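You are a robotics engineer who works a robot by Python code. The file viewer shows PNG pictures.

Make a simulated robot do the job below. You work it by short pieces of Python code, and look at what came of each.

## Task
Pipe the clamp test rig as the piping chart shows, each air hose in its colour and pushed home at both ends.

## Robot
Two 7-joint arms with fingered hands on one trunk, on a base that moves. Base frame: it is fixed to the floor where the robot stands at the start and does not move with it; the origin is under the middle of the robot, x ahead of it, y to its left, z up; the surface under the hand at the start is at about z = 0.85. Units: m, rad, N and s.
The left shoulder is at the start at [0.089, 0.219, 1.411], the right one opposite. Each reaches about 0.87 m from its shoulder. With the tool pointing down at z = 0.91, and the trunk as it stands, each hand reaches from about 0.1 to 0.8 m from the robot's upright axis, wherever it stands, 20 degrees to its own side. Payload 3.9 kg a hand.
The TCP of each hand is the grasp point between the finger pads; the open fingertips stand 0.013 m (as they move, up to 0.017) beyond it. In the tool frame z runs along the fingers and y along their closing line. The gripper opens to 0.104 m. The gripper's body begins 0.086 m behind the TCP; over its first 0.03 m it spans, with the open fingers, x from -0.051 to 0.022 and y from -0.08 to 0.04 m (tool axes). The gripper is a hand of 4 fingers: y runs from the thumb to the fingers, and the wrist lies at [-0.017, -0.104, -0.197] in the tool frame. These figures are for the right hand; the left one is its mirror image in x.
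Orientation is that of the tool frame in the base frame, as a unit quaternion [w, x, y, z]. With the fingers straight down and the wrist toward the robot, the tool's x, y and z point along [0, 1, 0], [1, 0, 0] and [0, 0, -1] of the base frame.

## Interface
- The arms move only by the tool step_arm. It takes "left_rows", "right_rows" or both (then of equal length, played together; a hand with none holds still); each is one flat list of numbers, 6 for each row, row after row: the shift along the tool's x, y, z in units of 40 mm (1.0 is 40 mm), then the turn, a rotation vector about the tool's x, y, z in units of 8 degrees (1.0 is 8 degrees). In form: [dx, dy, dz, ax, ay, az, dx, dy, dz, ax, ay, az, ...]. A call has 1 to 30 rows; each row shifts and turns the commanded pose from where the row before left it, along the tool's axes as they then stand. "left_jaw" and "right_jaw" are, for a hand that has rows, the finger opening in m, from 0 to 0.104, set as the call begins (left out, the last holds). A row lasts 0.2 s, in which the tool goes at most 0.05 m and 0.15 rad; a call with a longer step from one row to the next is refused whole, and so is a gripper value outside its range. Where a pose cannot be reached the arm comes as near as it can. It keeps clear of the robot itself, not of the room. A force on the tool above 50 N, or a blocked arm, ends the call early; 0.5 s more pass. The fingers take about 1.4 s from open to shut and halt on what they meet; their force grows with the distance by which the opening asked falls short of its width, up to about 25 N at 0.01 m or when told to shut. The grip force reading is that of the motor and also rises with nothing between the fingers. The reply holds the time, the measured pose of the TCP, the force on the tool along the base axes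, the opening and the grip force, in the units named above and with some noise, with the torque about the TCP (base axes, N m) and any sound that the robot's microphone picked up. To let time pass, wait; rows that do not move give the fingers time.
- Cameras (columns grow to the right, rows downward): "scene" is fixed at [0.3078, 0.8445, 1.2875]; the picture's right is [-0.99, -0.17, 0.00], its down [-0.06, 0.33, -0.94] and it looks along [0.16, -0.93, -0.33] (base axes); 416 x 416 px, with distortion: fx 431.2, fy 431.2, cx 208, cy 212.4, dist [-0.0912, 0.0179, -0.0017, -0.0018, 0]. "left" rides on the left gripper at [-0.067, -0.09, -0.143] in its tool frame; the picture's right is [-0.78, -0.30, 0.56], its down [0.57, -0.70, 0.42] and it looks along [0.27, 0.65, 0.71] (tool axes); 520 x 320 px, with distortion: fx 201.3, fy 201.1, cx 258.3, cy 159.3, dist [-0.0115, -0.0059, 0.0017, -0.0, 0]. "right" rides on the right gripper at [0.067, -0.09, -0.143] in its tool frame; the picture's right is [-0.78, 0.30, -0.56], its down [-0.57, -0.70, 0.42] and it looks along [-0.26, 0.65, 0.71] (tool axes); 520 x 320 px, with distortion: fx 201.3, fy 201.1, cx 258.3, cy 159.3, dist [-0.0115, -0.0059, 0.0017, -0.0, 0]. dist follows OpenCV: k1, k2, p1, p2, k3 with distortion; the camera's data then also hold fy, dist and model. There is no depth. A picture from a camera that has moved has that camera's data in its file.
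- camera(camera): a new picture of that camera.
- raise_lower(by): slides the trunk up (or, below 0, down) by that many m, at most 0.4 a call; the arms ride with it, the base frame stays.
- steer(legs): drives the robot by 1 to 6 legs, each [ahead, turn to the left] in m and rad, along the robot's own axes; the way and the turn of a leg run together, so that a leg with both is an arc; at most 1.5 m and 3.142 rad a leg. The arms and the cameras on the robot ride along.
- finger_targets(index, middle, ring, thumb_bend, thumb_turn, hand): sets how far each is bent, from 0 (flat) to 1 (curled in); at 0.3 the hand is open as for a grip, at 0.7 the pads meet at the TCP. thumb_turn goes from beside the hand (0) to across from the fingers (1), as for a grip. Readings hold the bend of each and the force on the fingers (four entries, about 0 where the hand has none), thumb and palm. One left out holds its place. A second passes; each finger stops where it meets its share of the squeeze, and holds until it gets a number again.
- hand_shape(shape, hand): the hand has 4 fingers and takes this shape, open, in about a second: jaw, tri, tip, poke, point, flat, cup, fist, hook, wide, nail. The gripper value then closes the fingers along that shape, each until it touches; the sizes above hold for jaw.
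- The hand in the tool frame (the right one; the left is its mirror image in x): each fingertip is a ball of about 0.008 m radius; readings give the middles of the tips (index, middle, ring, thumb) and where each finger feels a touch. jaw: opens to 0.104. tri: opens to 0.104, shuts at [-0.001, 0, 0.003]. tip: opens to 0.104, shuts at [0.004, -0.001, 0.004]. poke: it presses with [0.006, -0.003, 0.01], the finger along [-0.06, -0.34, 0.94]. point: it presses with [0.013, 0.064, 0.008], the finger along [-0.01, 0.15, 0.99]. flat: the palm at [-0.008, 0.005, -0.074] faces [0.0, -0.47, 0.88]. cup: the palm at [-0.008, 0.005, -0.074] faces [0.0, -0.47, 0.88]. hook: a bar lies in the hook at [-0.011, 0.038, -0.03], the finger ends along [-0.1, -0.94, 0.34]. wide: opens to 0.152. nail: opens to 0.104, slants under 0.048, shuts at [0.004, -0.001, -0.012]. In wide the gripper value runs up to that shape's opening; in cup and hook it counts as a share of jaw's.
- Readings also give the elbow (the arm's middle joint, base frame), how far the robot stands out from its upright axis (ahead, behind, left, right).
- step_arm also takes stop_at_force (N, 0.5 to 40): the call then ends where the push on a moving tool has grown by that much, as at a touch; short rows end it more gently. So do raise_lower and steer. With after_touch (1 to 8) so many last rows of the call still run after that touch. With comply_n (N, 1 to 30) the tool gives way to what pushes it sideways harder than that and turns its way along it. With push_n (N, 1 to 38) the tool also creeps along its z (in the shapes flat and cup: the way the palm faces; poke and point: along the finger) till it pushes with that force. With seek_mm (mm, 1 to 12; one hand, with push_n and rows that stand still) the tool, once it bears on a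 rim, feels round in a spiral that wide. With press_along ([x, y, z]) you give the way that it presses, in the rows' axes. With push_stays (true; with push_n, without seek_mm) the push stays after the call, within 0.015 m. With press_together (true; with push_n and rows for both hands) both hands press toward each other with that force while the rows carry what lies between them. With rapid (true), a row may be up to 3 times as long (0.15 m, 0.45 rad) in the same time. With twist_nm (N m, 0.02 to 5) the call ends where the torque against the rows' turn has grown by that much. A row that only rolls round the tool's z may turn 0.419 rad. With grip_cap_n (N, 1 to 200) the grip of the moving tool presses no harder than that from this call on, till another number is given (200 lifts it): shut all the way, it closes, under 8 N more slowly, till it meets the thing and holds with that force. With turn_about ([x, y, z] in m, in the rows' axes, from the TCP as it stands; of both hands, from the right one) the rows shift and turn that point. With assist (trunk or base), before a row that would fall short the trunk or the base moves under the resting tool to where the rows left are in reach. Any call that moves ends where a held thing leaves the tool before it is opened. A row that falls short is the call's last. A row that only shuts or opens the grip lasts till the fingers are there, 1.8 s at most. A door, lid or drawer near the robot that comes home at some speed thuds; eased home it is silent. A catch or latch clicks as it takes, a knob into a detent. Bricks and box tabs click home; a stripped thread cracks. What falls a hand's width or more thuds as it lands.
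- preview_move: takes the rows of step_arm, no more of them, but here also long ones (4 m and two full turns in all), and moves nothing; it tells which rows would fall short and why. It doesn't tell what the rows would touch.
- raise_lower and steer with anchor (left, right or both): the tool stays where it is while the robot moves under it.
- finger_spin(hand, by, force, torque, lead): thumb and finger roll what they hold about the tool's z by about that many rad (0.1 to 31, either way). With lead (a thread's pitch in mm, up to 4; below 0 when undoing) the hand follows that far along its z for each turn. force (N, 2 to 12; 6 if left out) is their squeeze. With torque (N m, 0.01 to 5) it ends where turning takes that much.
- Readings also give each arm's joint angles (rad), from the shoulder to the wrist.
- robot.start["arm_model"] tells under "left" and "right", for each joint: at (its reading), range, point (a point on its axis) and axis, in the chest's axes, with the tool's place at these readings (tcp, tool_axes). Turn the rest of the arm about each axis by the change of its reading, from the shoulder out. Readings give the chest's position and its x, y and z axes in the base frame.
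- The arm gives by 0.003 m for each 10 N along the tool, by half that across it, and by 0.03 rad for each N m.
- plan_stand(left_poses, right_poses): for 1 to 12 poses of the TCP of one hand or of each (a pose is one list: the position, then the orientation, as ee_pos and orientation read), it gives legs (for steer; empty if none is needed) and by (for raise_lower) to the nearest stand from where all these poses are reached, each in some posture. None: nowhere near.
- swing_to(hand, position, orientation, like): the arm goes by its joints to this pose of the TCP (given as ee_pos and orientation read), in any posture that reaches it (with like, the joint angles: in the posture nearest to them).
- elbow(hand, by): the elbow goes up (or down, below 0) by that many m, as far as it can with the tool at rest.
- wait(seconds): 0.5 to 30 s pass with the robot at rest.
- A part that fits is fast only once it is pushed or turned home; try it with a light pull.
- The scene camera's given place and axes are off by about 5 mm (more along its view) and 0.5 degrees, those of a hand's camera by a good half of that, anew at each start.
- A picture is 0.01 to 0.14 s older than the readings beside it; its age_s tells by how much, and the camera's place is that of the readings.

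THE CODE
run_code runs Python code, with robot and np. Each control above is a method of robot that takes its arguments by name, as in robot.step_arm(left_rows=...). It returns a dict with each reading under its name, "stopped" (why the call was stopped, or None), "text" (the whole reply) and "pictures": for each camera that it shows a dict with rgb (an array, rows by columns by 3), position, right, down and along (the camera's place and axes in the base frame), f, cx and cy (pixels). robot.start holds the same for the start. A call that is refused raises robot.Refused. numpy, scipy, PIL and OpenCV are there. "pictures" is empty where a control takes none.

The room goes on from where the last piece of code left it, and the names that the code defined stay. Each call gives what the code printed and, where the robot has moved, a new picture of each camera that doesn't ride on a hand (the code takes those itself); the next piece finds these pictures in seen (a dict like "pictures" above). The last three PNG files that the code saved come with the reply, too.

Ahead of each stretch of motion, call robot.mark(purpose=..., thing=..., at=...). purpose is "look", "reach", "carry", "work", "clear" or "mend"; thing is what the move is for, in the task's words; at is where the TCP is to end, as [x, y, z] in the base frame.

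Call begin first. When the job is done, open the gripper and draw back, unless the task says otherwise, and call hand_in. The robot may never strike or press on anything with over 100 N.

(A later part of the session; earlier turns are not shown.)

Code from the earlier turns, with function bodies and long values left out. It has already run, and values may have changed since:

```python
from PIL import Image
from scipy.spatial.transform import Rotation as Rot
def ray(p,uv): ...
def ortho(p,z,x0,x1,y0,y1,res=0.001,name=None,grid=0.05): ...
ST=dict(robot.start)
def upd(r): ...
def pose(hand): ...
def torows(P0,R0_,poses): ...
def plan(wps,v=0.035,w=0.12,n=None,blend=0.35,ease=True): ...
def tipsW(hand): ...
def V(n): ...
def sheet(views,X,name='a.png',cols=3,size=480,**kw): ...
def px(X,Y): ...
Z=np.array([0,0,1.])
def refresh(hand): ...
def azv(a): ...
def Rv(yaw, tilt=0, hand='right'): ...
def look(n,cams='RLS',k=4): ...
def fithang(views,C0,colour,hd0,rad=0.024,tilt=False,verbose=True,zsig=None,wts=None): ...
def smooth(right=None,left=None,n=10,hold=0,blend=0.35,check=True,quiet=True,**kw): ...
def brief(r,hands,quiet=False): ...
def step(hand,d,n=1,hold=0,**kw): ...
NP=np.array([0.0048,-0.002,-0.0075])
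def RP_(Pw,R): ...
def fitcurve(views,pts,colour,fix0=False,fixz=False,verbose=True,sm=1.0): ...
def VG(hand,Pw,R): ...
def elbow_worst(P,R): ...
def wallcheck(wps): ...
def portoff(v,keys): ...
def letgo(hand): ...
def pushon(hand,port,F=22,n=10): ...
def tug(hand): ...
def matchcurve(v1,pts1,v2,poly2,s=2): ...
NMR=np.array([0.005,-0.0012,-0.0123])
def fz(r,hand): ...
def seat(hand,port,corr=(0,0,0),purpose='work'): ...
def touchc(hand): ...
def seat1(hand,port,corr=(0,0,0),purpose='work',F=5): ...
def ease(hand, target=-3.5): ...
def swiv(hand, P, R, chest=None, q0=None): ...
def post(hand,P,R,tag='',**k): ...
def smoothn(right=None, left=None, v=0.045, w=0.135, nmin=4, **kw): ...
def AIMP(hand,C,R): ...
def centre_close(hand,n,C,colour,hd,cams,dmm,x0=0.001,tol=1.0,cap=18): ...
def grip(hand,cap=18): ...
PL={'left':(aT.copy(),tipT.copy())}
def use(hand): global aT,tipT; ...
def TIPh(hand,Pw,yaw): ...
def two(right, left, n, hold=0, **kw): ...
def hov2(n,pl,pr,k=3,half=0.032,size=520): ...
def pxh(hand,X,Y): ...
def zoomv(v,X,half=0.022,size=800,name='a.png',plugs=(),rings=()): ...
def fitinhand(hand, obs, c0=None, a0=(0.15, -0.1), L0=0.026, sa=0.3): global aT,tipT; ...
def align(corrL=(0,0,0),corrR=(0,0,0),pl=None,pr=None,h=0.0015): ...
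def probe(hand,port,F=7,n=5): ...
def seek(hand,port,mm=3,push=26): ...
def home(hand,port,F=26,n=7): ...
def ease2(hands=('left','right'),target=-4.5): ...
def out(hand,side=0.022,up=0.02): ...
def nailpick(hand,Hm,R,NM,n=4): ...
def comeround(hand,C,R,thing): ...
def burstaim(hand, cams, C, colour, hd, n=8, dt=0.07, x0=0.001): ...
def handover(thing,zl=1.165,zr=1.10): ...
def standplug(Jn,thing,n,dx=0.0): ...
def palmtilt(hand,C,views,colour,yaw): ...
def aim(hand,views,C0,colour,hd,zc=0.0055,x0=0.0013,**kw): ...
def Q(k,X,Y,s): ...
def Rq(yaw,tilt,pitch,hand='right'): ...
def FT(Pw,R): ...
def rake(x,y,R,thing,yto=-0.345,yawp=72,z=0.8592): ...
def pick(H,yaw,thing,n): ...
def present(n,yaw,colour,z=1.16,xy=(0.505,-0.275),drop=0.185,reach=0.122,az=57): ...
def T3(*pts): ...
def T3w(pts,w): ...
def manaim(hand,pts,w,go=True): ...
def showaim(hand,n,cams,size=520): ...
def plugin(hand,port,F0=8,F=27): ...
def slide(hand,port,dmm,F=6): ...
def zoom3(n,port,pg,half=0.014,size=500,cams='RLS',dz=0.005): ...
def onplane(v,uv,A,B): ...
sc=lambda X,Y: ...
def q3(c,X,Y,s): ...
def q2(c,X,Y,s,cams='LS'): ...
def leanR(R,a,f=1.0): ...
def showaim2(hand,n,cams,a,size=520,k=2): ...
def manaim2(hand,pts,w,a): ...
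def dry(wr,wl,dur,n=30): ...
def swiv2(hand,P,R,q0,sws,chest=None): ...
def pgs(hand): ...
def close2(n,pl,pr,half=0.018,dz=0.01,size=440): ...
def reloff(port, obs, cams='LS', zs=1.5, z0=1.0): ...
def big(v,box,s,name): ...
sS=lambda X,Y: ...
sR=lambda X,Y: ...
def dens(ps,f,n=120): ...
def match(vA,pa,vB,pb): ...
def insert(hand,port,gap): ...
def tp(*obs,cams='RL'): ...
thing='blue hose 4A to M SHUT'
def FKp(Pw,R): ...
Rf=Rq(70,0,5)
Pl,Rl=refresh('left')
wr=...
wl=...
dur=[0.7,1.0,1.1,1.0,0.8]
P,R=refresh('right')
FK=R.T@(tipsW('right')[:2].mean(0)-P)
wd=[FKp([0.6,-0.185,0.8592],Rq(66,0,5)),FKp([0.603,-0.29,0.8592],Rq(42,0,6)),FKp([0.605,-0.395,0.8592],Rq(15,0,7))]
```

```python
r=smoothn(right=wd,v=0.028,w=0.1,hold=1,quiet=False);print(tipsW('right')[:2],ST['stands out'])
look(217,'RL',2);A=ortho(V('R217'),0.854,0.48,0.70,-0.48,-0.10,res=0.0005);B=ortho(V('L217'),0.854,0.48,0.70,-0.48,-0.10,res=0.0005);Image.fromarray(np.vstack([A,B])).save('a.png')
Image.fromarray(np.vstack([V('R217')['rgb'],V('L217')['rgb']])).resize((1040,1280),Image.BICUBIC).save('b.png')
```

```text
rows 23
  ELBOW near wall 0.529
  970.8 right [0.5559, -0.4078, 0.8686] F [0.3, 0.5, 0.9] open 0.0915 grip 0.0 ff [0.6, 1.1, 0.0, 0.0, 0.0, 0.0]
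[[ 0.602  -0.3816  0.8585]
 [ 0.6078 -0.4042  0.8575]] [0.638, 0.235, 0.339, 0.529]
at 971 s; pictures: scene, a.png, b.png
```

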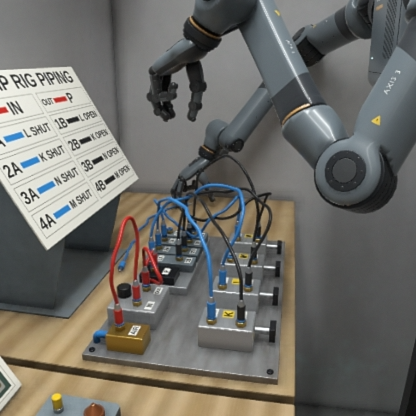

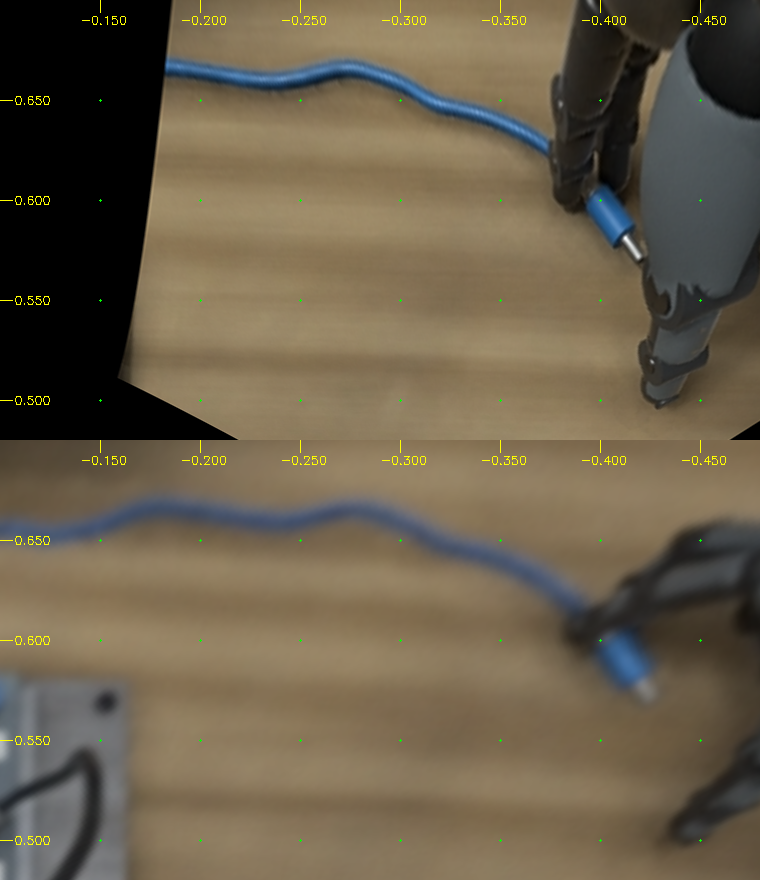

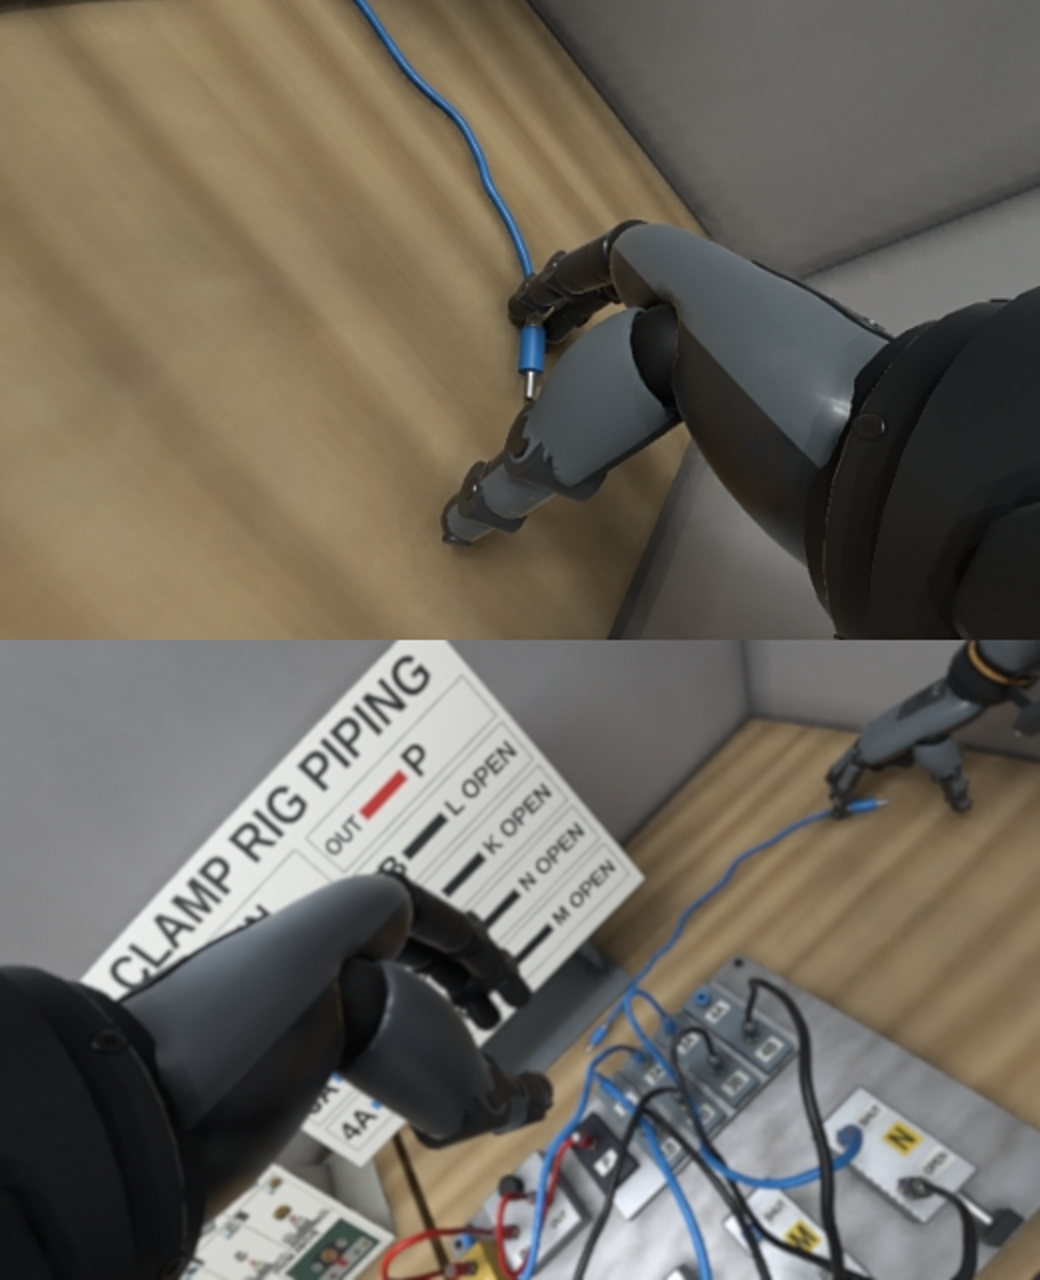

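```python
P,R=refresh('right');Rp=Rv(-4);hov=(np.array([0.662,-0.207,0.8585+0.042])-Rp@NMR,Rp)
w=[(P+[0.009,0.009,0.001],R),(P+[0.016,0.02,0.03],R),hov];wallcheck(w)
robot.mark(purpose='reach',thing='middle of the '+thing,at=[float(v) for v in hov[0]])
smoothn(right=w,v=0.03,hold=0,blend=0.3)
r=upd(robot.hand_shape(shape='nail',hand='right'));brief(r,('right',));print(ST['right_joint angles'])
look(218,'RL',2);A=ortho(V('R218'),0.853,0.52,0.74,-0.46,-0.08,res=0.0005);B=ortho(V('L218'),0.853,0.52,0.74,-0.46,-0.08,res=0.0005);Image.fromarray(np.vstack([A,B])).save('a.png')
```

```text
worst elbow y -0.456 wrist y -0.442 reach 0.553 0.578
  rows 16
  975.2 right [0.6632, -0.2145, 0.8879] F [-0.4, -0.4, 0.4] open 0.0938 grip 0.1 ff [0.0, 0.0, 0.0, 0.0, 0.1, 0.0]
[0.731, 0.689, -1.279, 1.176, 0.38, -0.665, 1.271]
at 975 s; pictures: scene, a.png
```

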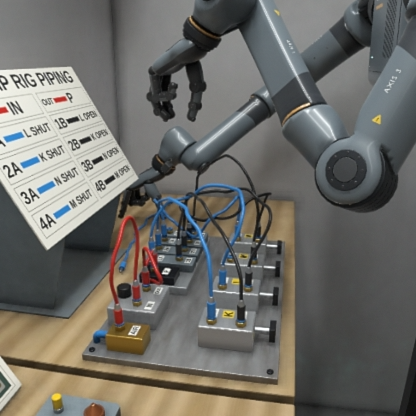

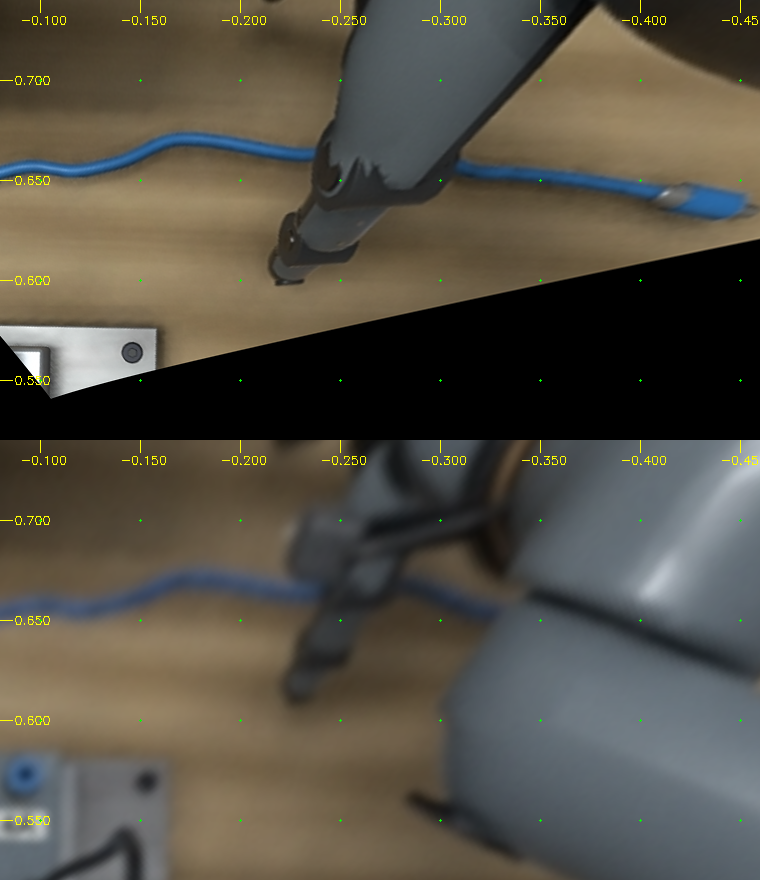

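```python
X,s=fitcurve(['R218'],[[0.670,-0.18,0.8525],[0.669,-0.19,0.8525],[0.667,-0.20,0.8525],[0.665,-0.21,0.8525],[0.664,-0.22,0.8525]],'blue',fixz=True,sm=0.3)
H=X[np.argmin(abs(X[:,1]+0.2))];print(H)
Hm=np.array([H[0],H[1],0.8585]);Rp=Rv(-7)
robot.mark(purpose='reach',thing=thing,at=[float(x) for x in Hm-Rp@NMR]);nailpick('right',Hm,Rp,NMR,n=7)
robot.mark(purpose='carry',thing=thing,at=[0.51,-0.27,1.15]);step('right',[-0.002,-0.004,0.03],n=4)
look(219,'RL',1);P,R=pose('right');sheet(['R219','L219'],P+R@NP,size=400,half=0.08,gain=1.3)
```

```text
[[ 0.6706 -0.1801  0.8525]
 [ 0.6694 -0.1901  0.8525]
 [ 0.6677 -0.2001  0.8525]
 [ 0.6658 -0.2101  0.8525]
 [ 0.6642 -0.22    0.8525]] length 0.04
[ 0.6677 -0.2     0.8525]
  978.3 right [0.6697, -0.2074, 0.8459] F [0.3, -0.3, 0.3] open 0.0128 grip 0.1 ff [0.2, 0.0, 0.1, 0.0, 0.4, 0.0]
  tips [[0.684, -0.2022, 0.8595], [0.6541, -0.2048, 0.8608]] off [ 1.3 -3.4  1.6]
  979.8 right [0.6702, -0.2071, 0.8463] F [1.0, 0.6, 2.6] open 0.0001 grip 4.8 ff [1.1, 0.0, 0.0, 0.0, 1.7, 0.0]
  tip gap [0.0081 0.0172 0.0023]
  981.0 right [0.667, -0.2104, 0.8752] F [0.4, 0.1, 0.0] open 0.0001 grip 5.4 ff [0.0, 0.0, 0.1, 0.0, 0.0, 0.0]
at 981 s; pictures: scene, a.png
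```

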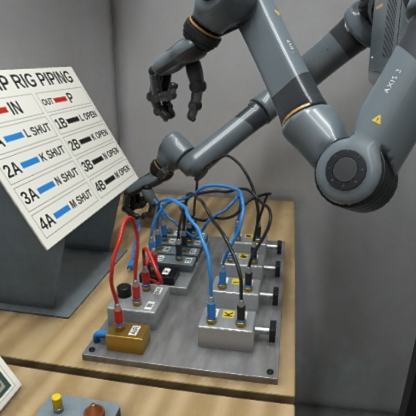

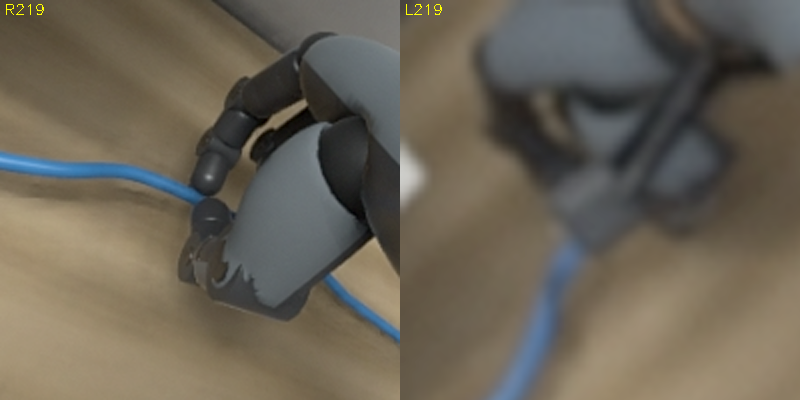

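```python
print(ST['left_elbow'],ST['left_joint angles'])
wr=[RP_([0.668,-0.258,0.975],Rv(2)),RP_([0.675,-0.30,1.075],Rv(14)),RP_([0.61,-0.31,1.135],Rv(72)),RP_([0.505,-0.275,1.16],Rv(129))]
print(np.round([elbow_worst(*p)[0] for p in plan([pose('right')]+wr,n=20)],3))
wl=[VG('left',[0.545,-0.10,1.155],Rv(-17,-6,'left'))]
print(robot.preview_move(right_rows=torows(*pose('right'),plan([pose('right')]+wr,n=25)),left_rows=torows(*pose('left'),plan([pose('left')]+wl,n=25)))['text'][:300])
cur,o=swiv2('left',*pose('left'),ST['left_joint angles'],range(20,111,15));print(cur)
for x in o: print(x[0],np.round(x[1],3),np.round(x[2],2),round(x[3],2),x[4],round(x[5],4))
```

```text
[0.2021, 0.2695, 1.1415] [0.349, 0.23, -0.494, 2.276, 0.225, -1.798, 0.499]
[-0.356 -0.384 -0.407 -0.423 -0.435 -0.444 -0.449 -0.452 -0.453 -0.453 -0.451 -0.45  -0.448 -0.448 -0.448 -0.447 -0.447 -0.447 -0.448 -0.448]
every row is in reach
left fingertips at the last pose, as now bent (base frame): [[0.563, -0.118, 1.158], [0.569, -0.099, 1.156], [0.547, -0.065, 1.212], [0.52, -0.095, 1.158]]
right fingertips at the last pose, as now bent (base frame): [[0.498, -0.274, 1.162], [0.519, -0.269, 1.207], [0.535, -0.2
17.57741272914145
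20 [0.203 0.277 1.145] [ 0.36  0.27 -0.51  2.28  0.25 -1.78  0.53] 0.22 6 0.0
35 [0.224 0.336 1.178] [ 0.44  0.5  -0.58  2.31  0.42 -1.7   0.73] 0.2 4 0.0
50 [0.242 0.385 1.225] [ 0.55  0.73 -0.68  2.34  0.57 -1.58  0.91] 0.17 4 0.0
65 [0.257 0.421 1.284] [ 0.7   0.94 -0.83  2.37  0.68 -1.43  1.07] 0.14 4 0.0
80 [0.268 0.44  1.351] [ 0.92  1.12 -1.05  2.39  0.76 -1.27  1.23] 0.12 4 0.0
95 [0.274 0.443 1.422] [ 1.24  1.24 -1.37  2.41  0.8  -1.09  1.38] 0.11 4 0.0
110 [0.276 0.428 1.492] [ 1.63  1.28 -1.78  2.41  0.8  -0.91  1.54] 0.1 4 0.0
at 982 s; pictures: scene
```

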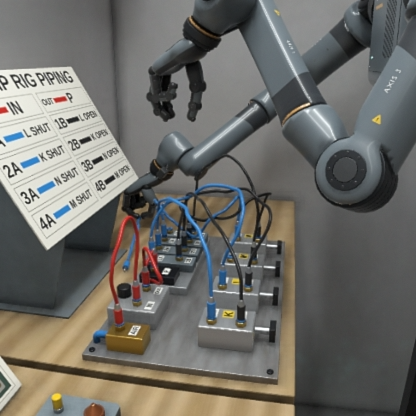

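```python
smoothn(right=wr,left=wl,v=0.036,w=0.11,hold=2);print(ST['left_elbow'],ST['left_joint angles'])
P,R=pose('right');Ce=P+R@NP+azv(57)*0.122-Z*0.175;upd(robot.wait(seconds=2.0));look(220,'RLS',1)
upd(robot.wait(seconds=0.5));look(221,'LS',1);upd(robot.wait(seconds=0.5));look(222,'LS',1)
sheet(['L220','L221','L222','S220','S221','S222'],Ce,size=450,half=0.06,gain=1.5,rings=[Ce])
```

```text
rows 49
  ELBOW near wall 0.524
  err right [-0.8 -5.  -2.3] [ 0.3 -0.1 -0. ]
[0.2903, 0.2363, 1.2007] [0.737, 0.22, -0.846, 1.824, 0.314, -1.534, 0.906]
at 996 s; pictures: scene, a.png
```

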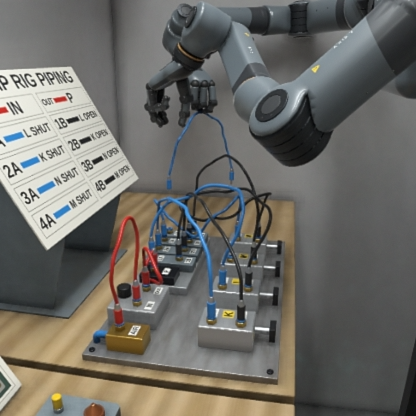

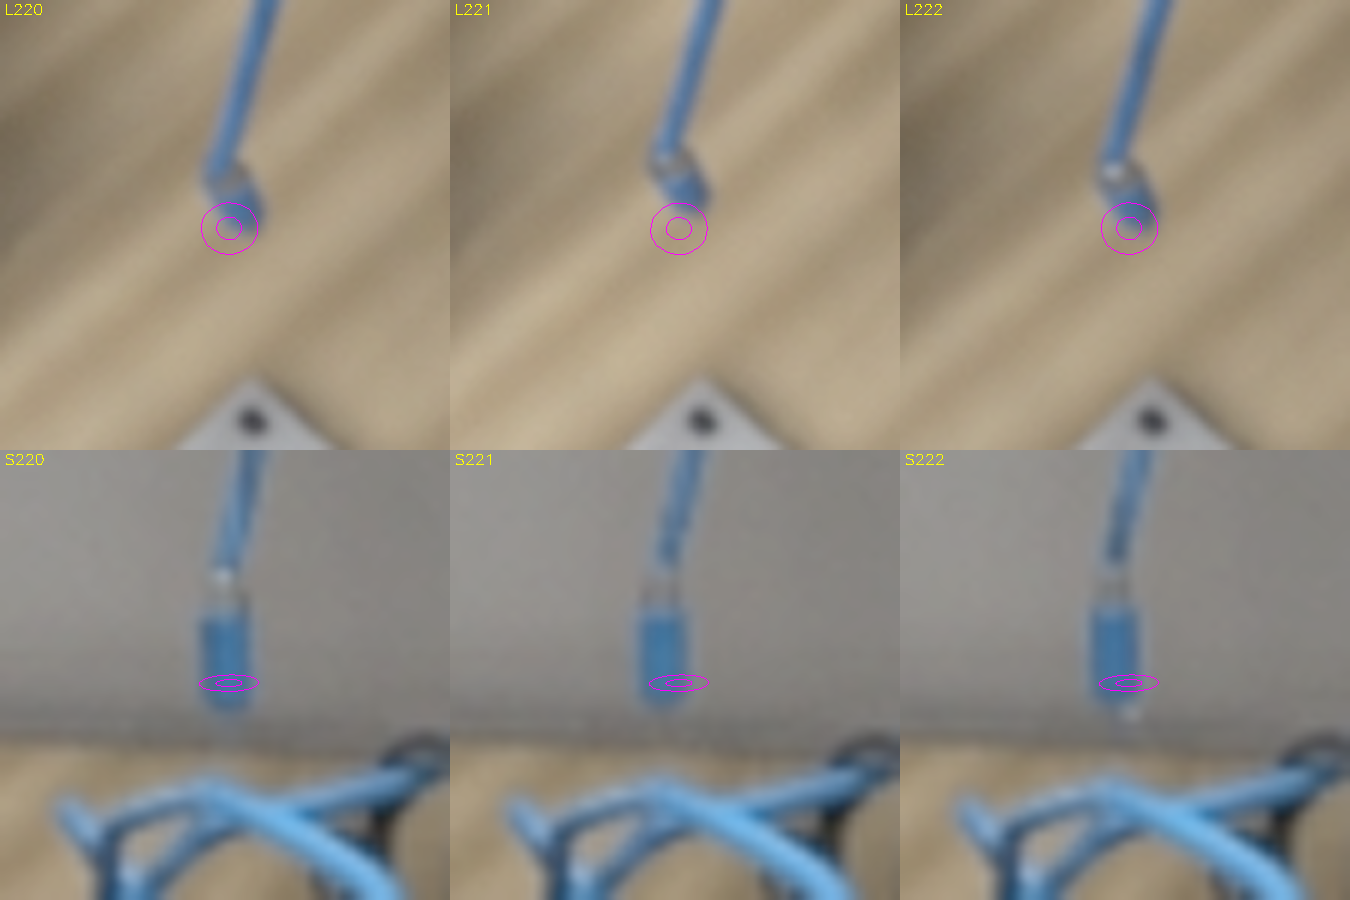

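```python
Cs=[T3(a_,b_) for a_,b_ in(((235,199),(226,661)),((682,181),(663,659)),((1130,196),(1115,657)))];C=np.mean(Cs,0);print(C)
aw=-Z;RL=Rv(-20,-8,'left')
comeround('left',C-RL[:,0]*0.0008,RL,'first plug of the '+thing);upd(robot.wait(seconds=2.0));print(ST['left_elbow'])
P,R=refresh('left');u=R.T@aw;Ct=P+R@np.array([0.0018+u[0]*0.002,0.0005,0.0055])
look(223,'LS',1);upd(robot.wait(seconds=0.5));look(224,'LS',1)
sheet(['L223','L224','S223','S224'],Ct,plugs=[(Ct,aw)],size=450,half=0.03,gain=1.8,cols=4)
```

```text
[ 0.5733 -0.1845  0.9865] [array([0.1, 0.1]), array([-0.1, -0. ])]
[ 0.5777 -0.1882  0.9858] [array([0.2, 0.1]), array([-0.1, -0. ])]
[ 0.5753 -0.1841  0.9873] [array([-0.2, -0.2]), array([0.2, 0.1])]
[ 0.5754 -0.1856  0.9866]
  rows 12
  ELBOW near wall 0.524
[0.2981, 0.1806, 1.2143]
at 1002 s; pictures: scene, a.png
```

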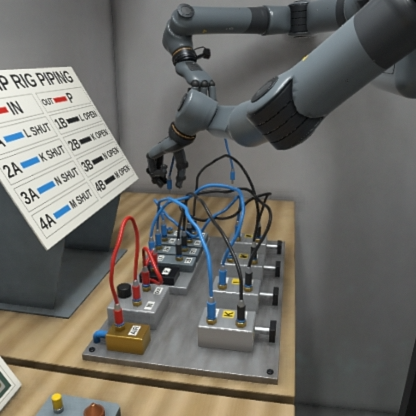

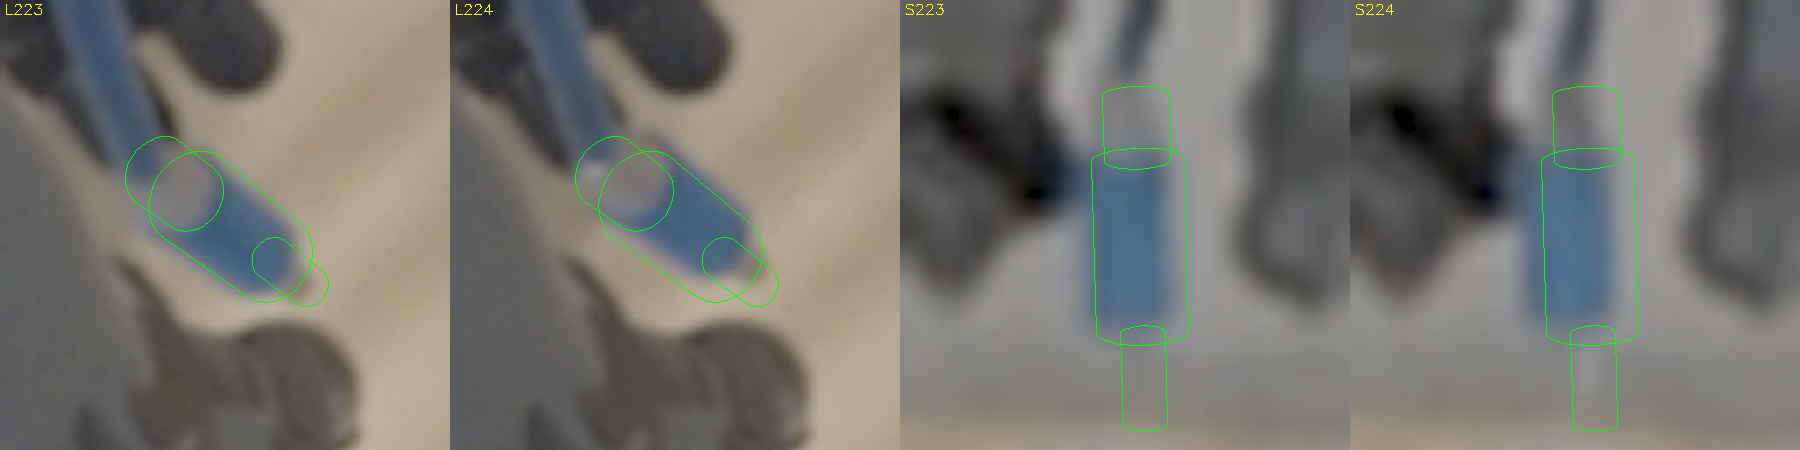

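```python
ds=[manaim2('left',p,[1,0.6],aw)[1] for p in([(217,226),(1127,236)],[(677,207),(1569,238)])]
d=np.mean(ds,0)-R@np.array([0.0008,0,0]);print(R.T@d*1000);step('left',d,n=1,hold=2);upd(robot.wait(seconds=2.5))
P,R=refresh('left');u=R.T@aw;Ct=P+R@np.array([0.0018+u[0]*0.002,0.0005,0.0055])
look(225,'LS',1);upd(robot.wait(seconds=0.5));look(226,'LS',1)
for n in(225,226):
    Ci,a_=fithang([f'L{n}',f'S{n}'],Ct,'blue',[-0.1,-0.15,0.98],verbose=False,rad=0.016);print((R.T@(Ci-P)*1000).round(1))
sheet(['L225','L226','S225','S226'],Ct,plugs=[(Ct,aw)],size=450,half=0.03,gain=1.8,cols=4)
```

```text
in hand [3.3 1.3 3.7] shift (tool) [ 2.   0.8 -1.8]
in hand [1.7 3.8 5. ] shift (tool) [ 0.4  3.3 -0.5]
[ 0.4167  2.095  -1.1509]
  ELBOW near wall 0.524
  1003.1 left [0.5751, -0.1866, 0.9924] F [-0.2, -0.3, -0.6] open 0.0324 grip 0.1 ff [0.0, 0.1, 0.0, 0.0, 0.1, 0.0]
[3.  0.1 5.3]
[ 2.6 -0.   4.9]
at 1006 s; pictures: scene, a.png
```

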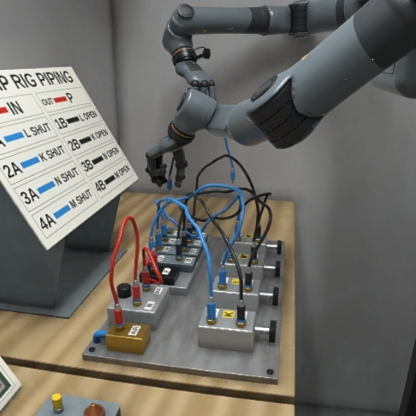

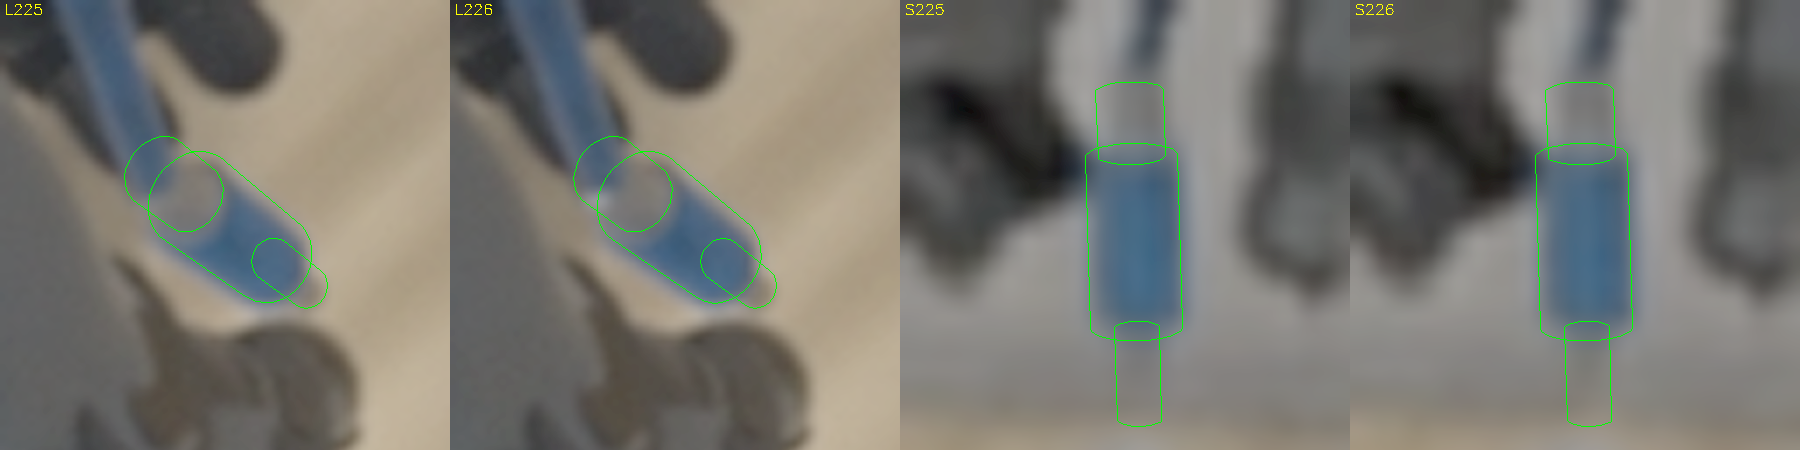

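```python
grip('left');print(touchc('left'))
```

```text
ELBOW near wall 0.524
  1008.0 left [0.575, -0.1865, 0.9922] F [0.3, -0.6, 0.4] open 0.002 grip 17.6 ff [8.3, 10.0, 0.0, 0.0, 17.3, 0.0]
  tips [[-0.0069, 0.0076, 0.0036], [0.0119, 0.0075, 0.0034], [-0.0006, -0.0111, 0.0026]] touch [[-0.0043, 0.0035, 0.0029], [0.0072, 0.0046, 0.0046], None, [0.0014, -0.006, 0.003]]
[0.0017 0.0007 0.0035]
at 1008 s; pictures: scene
```

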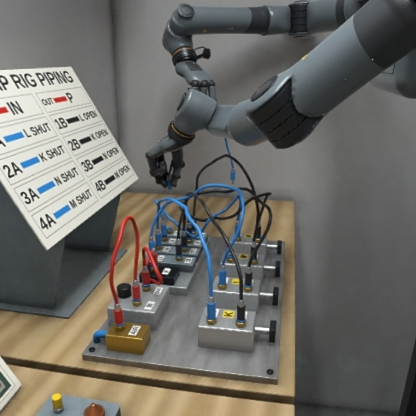

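```python
c0=touchc('left');a=np.array([0.13,-0.1,1]);a/=np.linalg.norm(a);PL['left']=(a,c0+a*0.027)
handover(thing,zl=1.172,zr=1.10)
look(227,'RLS',1);Ce=np.array([0.53,-0.23,0.885]);sheet(['R227','L227','S227'],Ce,size=520,half=0.10,gain=1.3,rings=[Ce])
```

```text
worst elbow y -0.451 wrist y -0.343 reach 0.508 0.528
  rows 11
  ELBOW near wall 0.524
  1011.0 right [0.5117, -0.2137, 1.0931] F [-0.4, -0.5, 0.4] open 0.0001 grip 5.6 ff [0.0, 0.0, 0.0, 0.1, 0.0, 0.0]
  1011.0 left [0.5274, -0.0895, 1.1765] F [-0.9, 0.0, -1.1] open 0.0019 grip 18.1 ff [9.4, 11.9, 0.0, 0.0, 17.4, 0.0]
  worst elbow y -0.454 wrist y -0.418 reach 0.509 0.563
  rows 9
  ELBOW near wall 0.523
  ELBOW near wall 0.523
  1015.6 left [0.5272, -0.0898, 1.1766] F [0.0, 0.7, -0.6] open 0.0019 grip 18.0 ff [9.1, 11.9, 0.1, 0.0, 17.5, 0.0]
at 1016 s; pictures: scene, a.png
```

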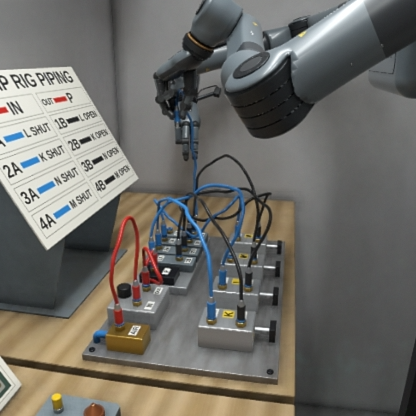

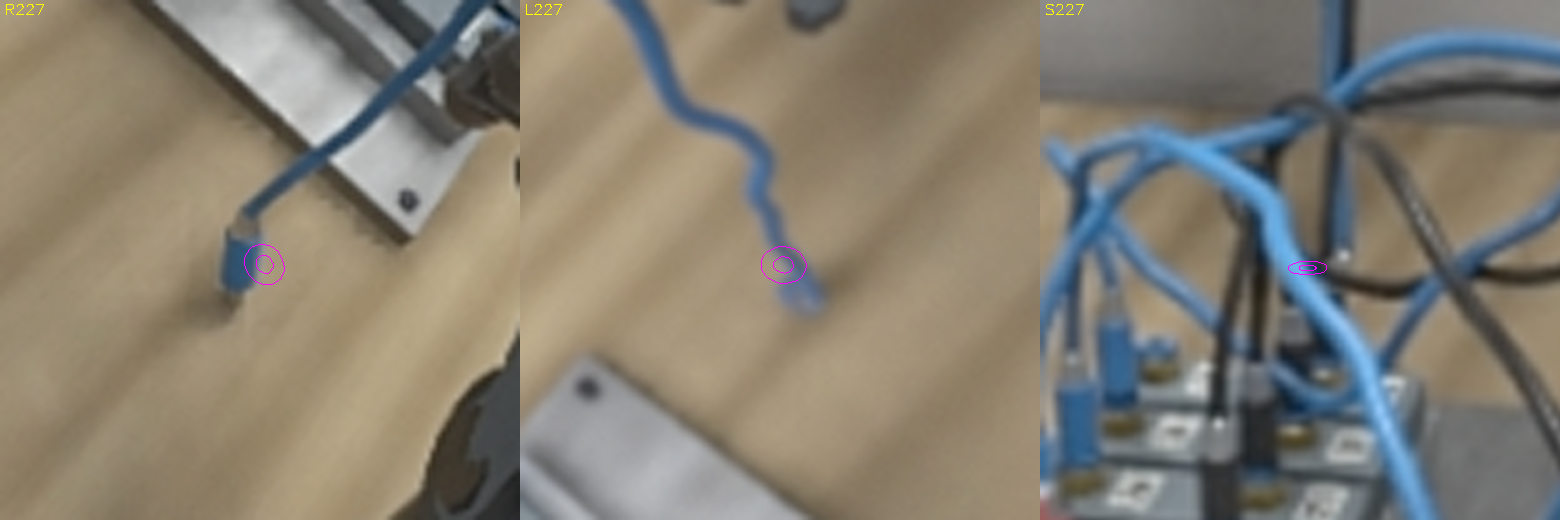

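```python
Jn=T3((247,213),(803,312),(1345,255))
v,uv=px(231,303);p=V(v);d=ray(p,uv);Tp=p['position']+d*(0.852-p['position'][2])/d[2];print(Tp,np.linalg.norm(Tp-Jn))
```

```text
[ 0.5133 -0.2199  0.8923] [array([ 1.1, -1.3]), array([ 1. , -1.6]), array([-0. ,  0.9])]
[ 0.5329 -0.2317  0.852 ] 0.04631423082188847
at 1016 s; pictures: none, as the robot has not moved
```

```python
P,R=refresh('left');wl=[(P+[0.019,-0.011,0.0135],R)]
RR=Rv(30,-14);Ce=np.array([0.533,-0.231,0.877])
wr=[VG('right',[Ce[0]+0.03,-0.32,0.975],Rv(64,-7)),AIMP('right',Ce-RR[:,0]*0.05+Z*0.03,RR)];assert wallcheck(wr)>-0.465
robot.mark(purpose='reach',thing='second plug of the '+thing,at=[float(x) for x in wr[-1][0]])
smoothn(right=wr,left=wl,v=0.04,hold=1,right_jaw=0.032);look(228,'R',1)
upd(robot.wait(seconds=0.5));look(229,'RLS',1);print(ST['right_joint angles'],ST['right_elbow'])
sheet(['R228','R229','L229','S229'],Ce,plugs=[(Ce,-Z)],size=450,half=0.04,gain=1.4,cols=4)
```

```text
worst elbow y -0.45 wrist y -0.43 reach 0.553 0.569
  rows 18
  ELBOW near wall 0.52
[0.773, 1.129, -1.384, 1.487, 1.845, -0.312, -0.298] [0.24, -0.4515, 1.3187]
at 1021 s; pictures: scene, a.png
```

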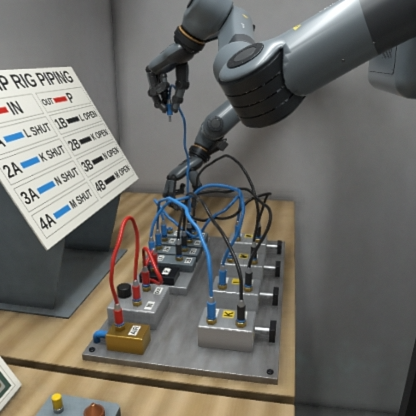

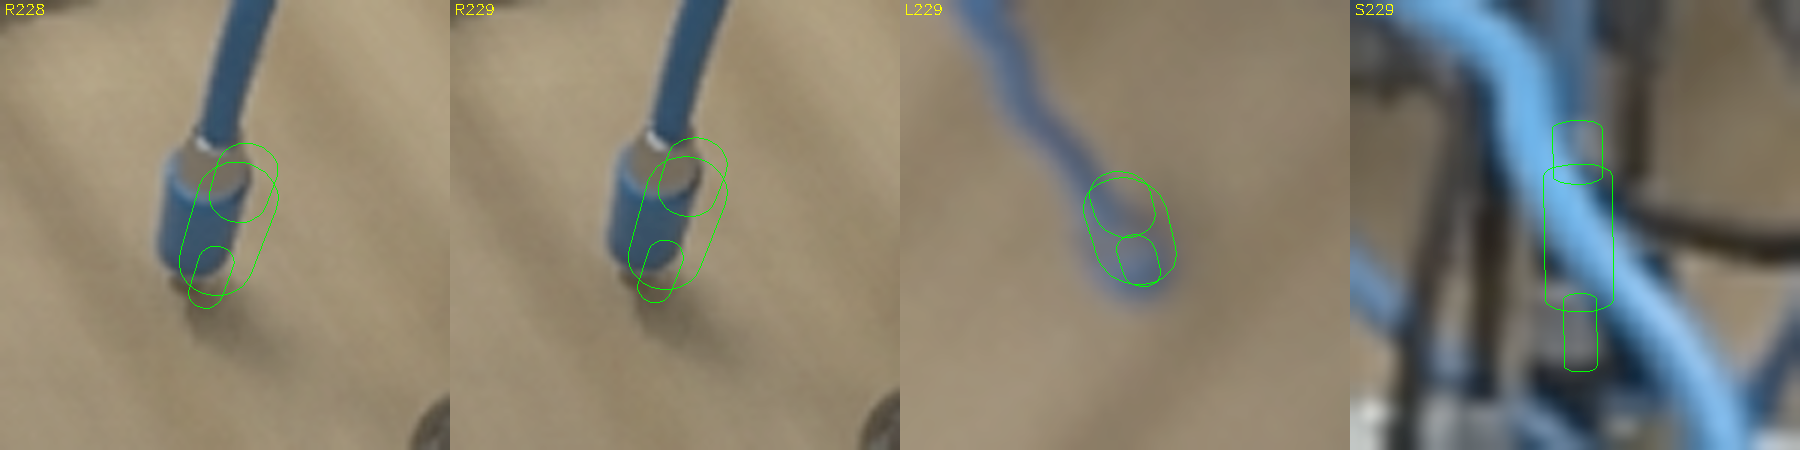

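```python
C=T3w([(652,205),(1127,255)],[1,0.5]);print(C)
C,a=fithang(['R229','L229'],C,'blue',[0,0.05,1],tilt=True,rad=0.018)
sheet(['R229','L229','S229'],C,plugs=[(C,a)],size=450,half=0.04,gain=1.4)
t=palmtilt('right',C,['R229','L229'],'blue',30)
```

```text
[ 0.5307 -0.2267  0.8792]
hang [ 0.5313 -0.2264  0.8796] [ 0.0215 -0.0067 -0.9997] [-0.05  0.12  0.99] cost 35.9
[[ 0.5313 -0.2264  0.9006]
 [ 0.5332 -0.2228  0.9395]
 [ 0.5364 -0.2214  0.9795]
 [ 0.5341 -0.2206  1.0304]] length 0.13
  hose offset at the palm 1.9 tilt -15.3
at 1021 s; pictures: a.png
```

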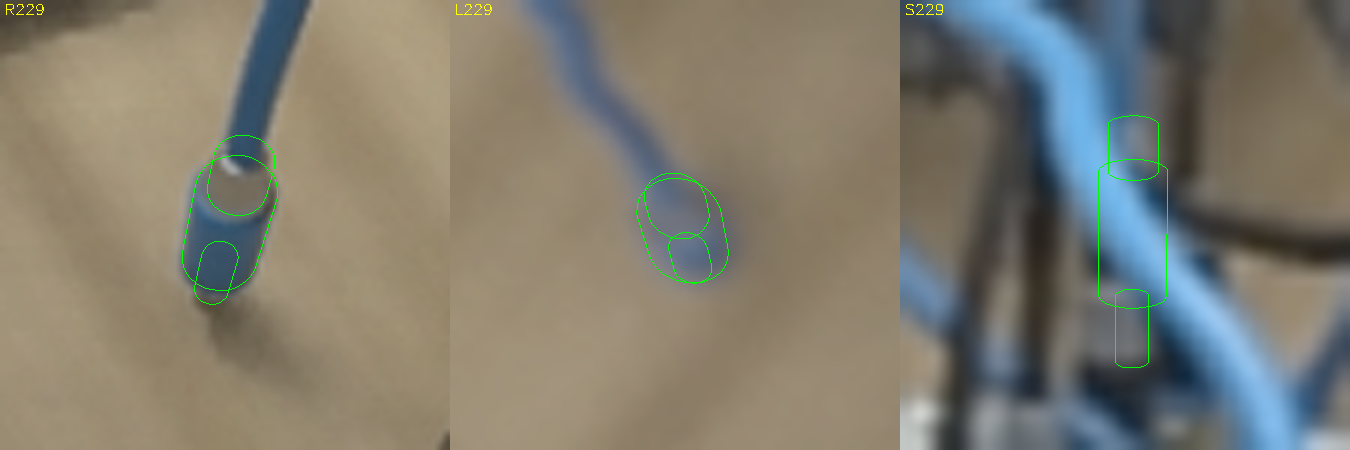

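```python
RR=Rv(33,-14)
w=[AIMP('right',C-RR[:,0]*0.024+Z*0.004,RR),AIMP('right',C+RR[:,0]*0.0002,RR)];wallcheck(w)
robot.mark(purpose='reach',thing='second plug of the '+thing,at=[float(x) for x in w[-1][0]]);smoothn(right=w,v=0.02,hold=2)
upd(robot.wait(seconds=1.0));showaim('right',230,'RLS',size=500);print(ST['right_joint angles'],ST['right_elbow'])
P,R=refresh('right')
for i in range(2):
    look(231,'RL',1);Ci,a_=fithang(['R231','L231'],C,'blue',[-0.05,0.12,0.99],verbose=False,rad=0.016,zsig=1.5);print((R.T@(Ci-P)*1000).round(1))
    if i==0: upd(robot.wait(seconds=0.6))
```

```text
worst elbow y -0.445 wrist y -0.379 reach 0.535 0.551
  rows 6
  ELBOW near wall 0.516
[0.848, 1.093, -1.576, 1.569, 1.641, -0.178, -0.07] [0.2521, -0.4437, 1.3219]
[-0.6  0.7  5.8]
[-0.6  0.6  5.9]
at 1025 s; pictures: scene, a.png
```

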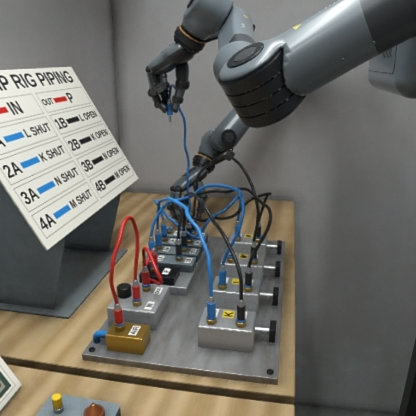

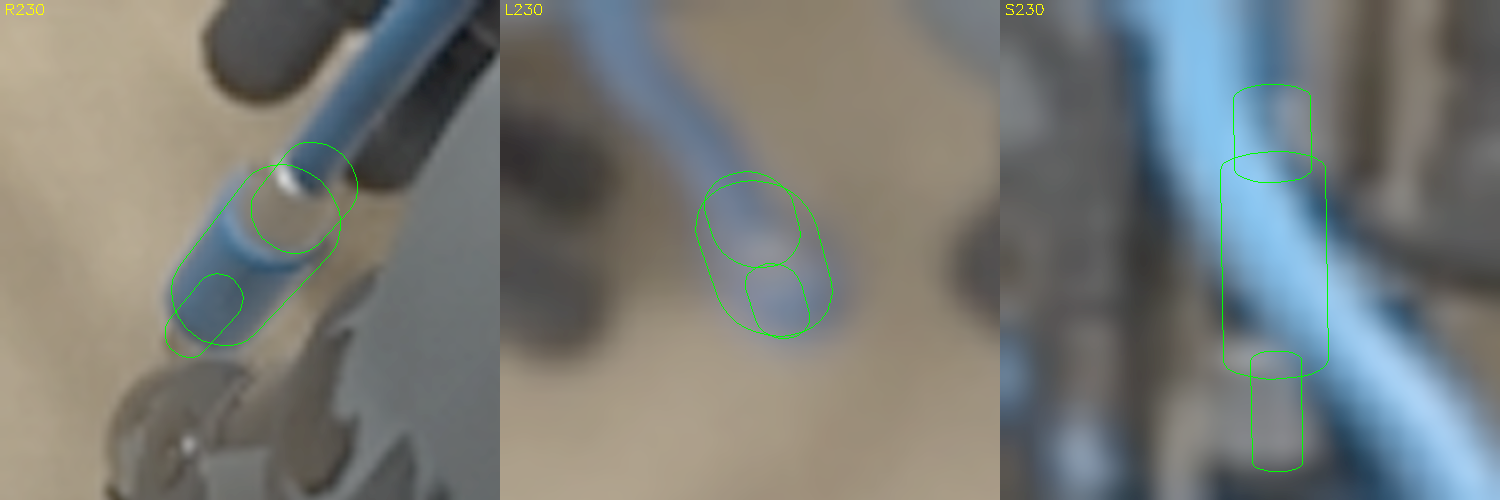

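```python
grip('right');print(touchc('right'))
big('L215',(280,180,520,320),6,'a.png');big('S215',(130,145,300,315),6,'b.png');big('R227',(140,0,360,150),6,'c.png')
```

```text
ELBOW near wall 0.516
  1026.7 right [0.534, -0.2257, 0.885] F [0.0, 0.4, -0.2] open 0.0031 grip 12.1 ff [7.0, 5.6, 0.0, 0.1, 12.1, 0.0]
  tips [[0.0068, 0.0078, 0.0037], [-0.0113, 0.0076, 0.0043], [-0.0016, -0.0129, 0.0032]] touch [[0.0033, 0.0034, 0.0034], [-0.0068, 0.0042, 0.0097], None, [-0.0003, -0.0062, 0.0029]]
[-0.002  -0.      0.0053]
at 1027 s; pictures: scene, a.png, b.png, c.png
```

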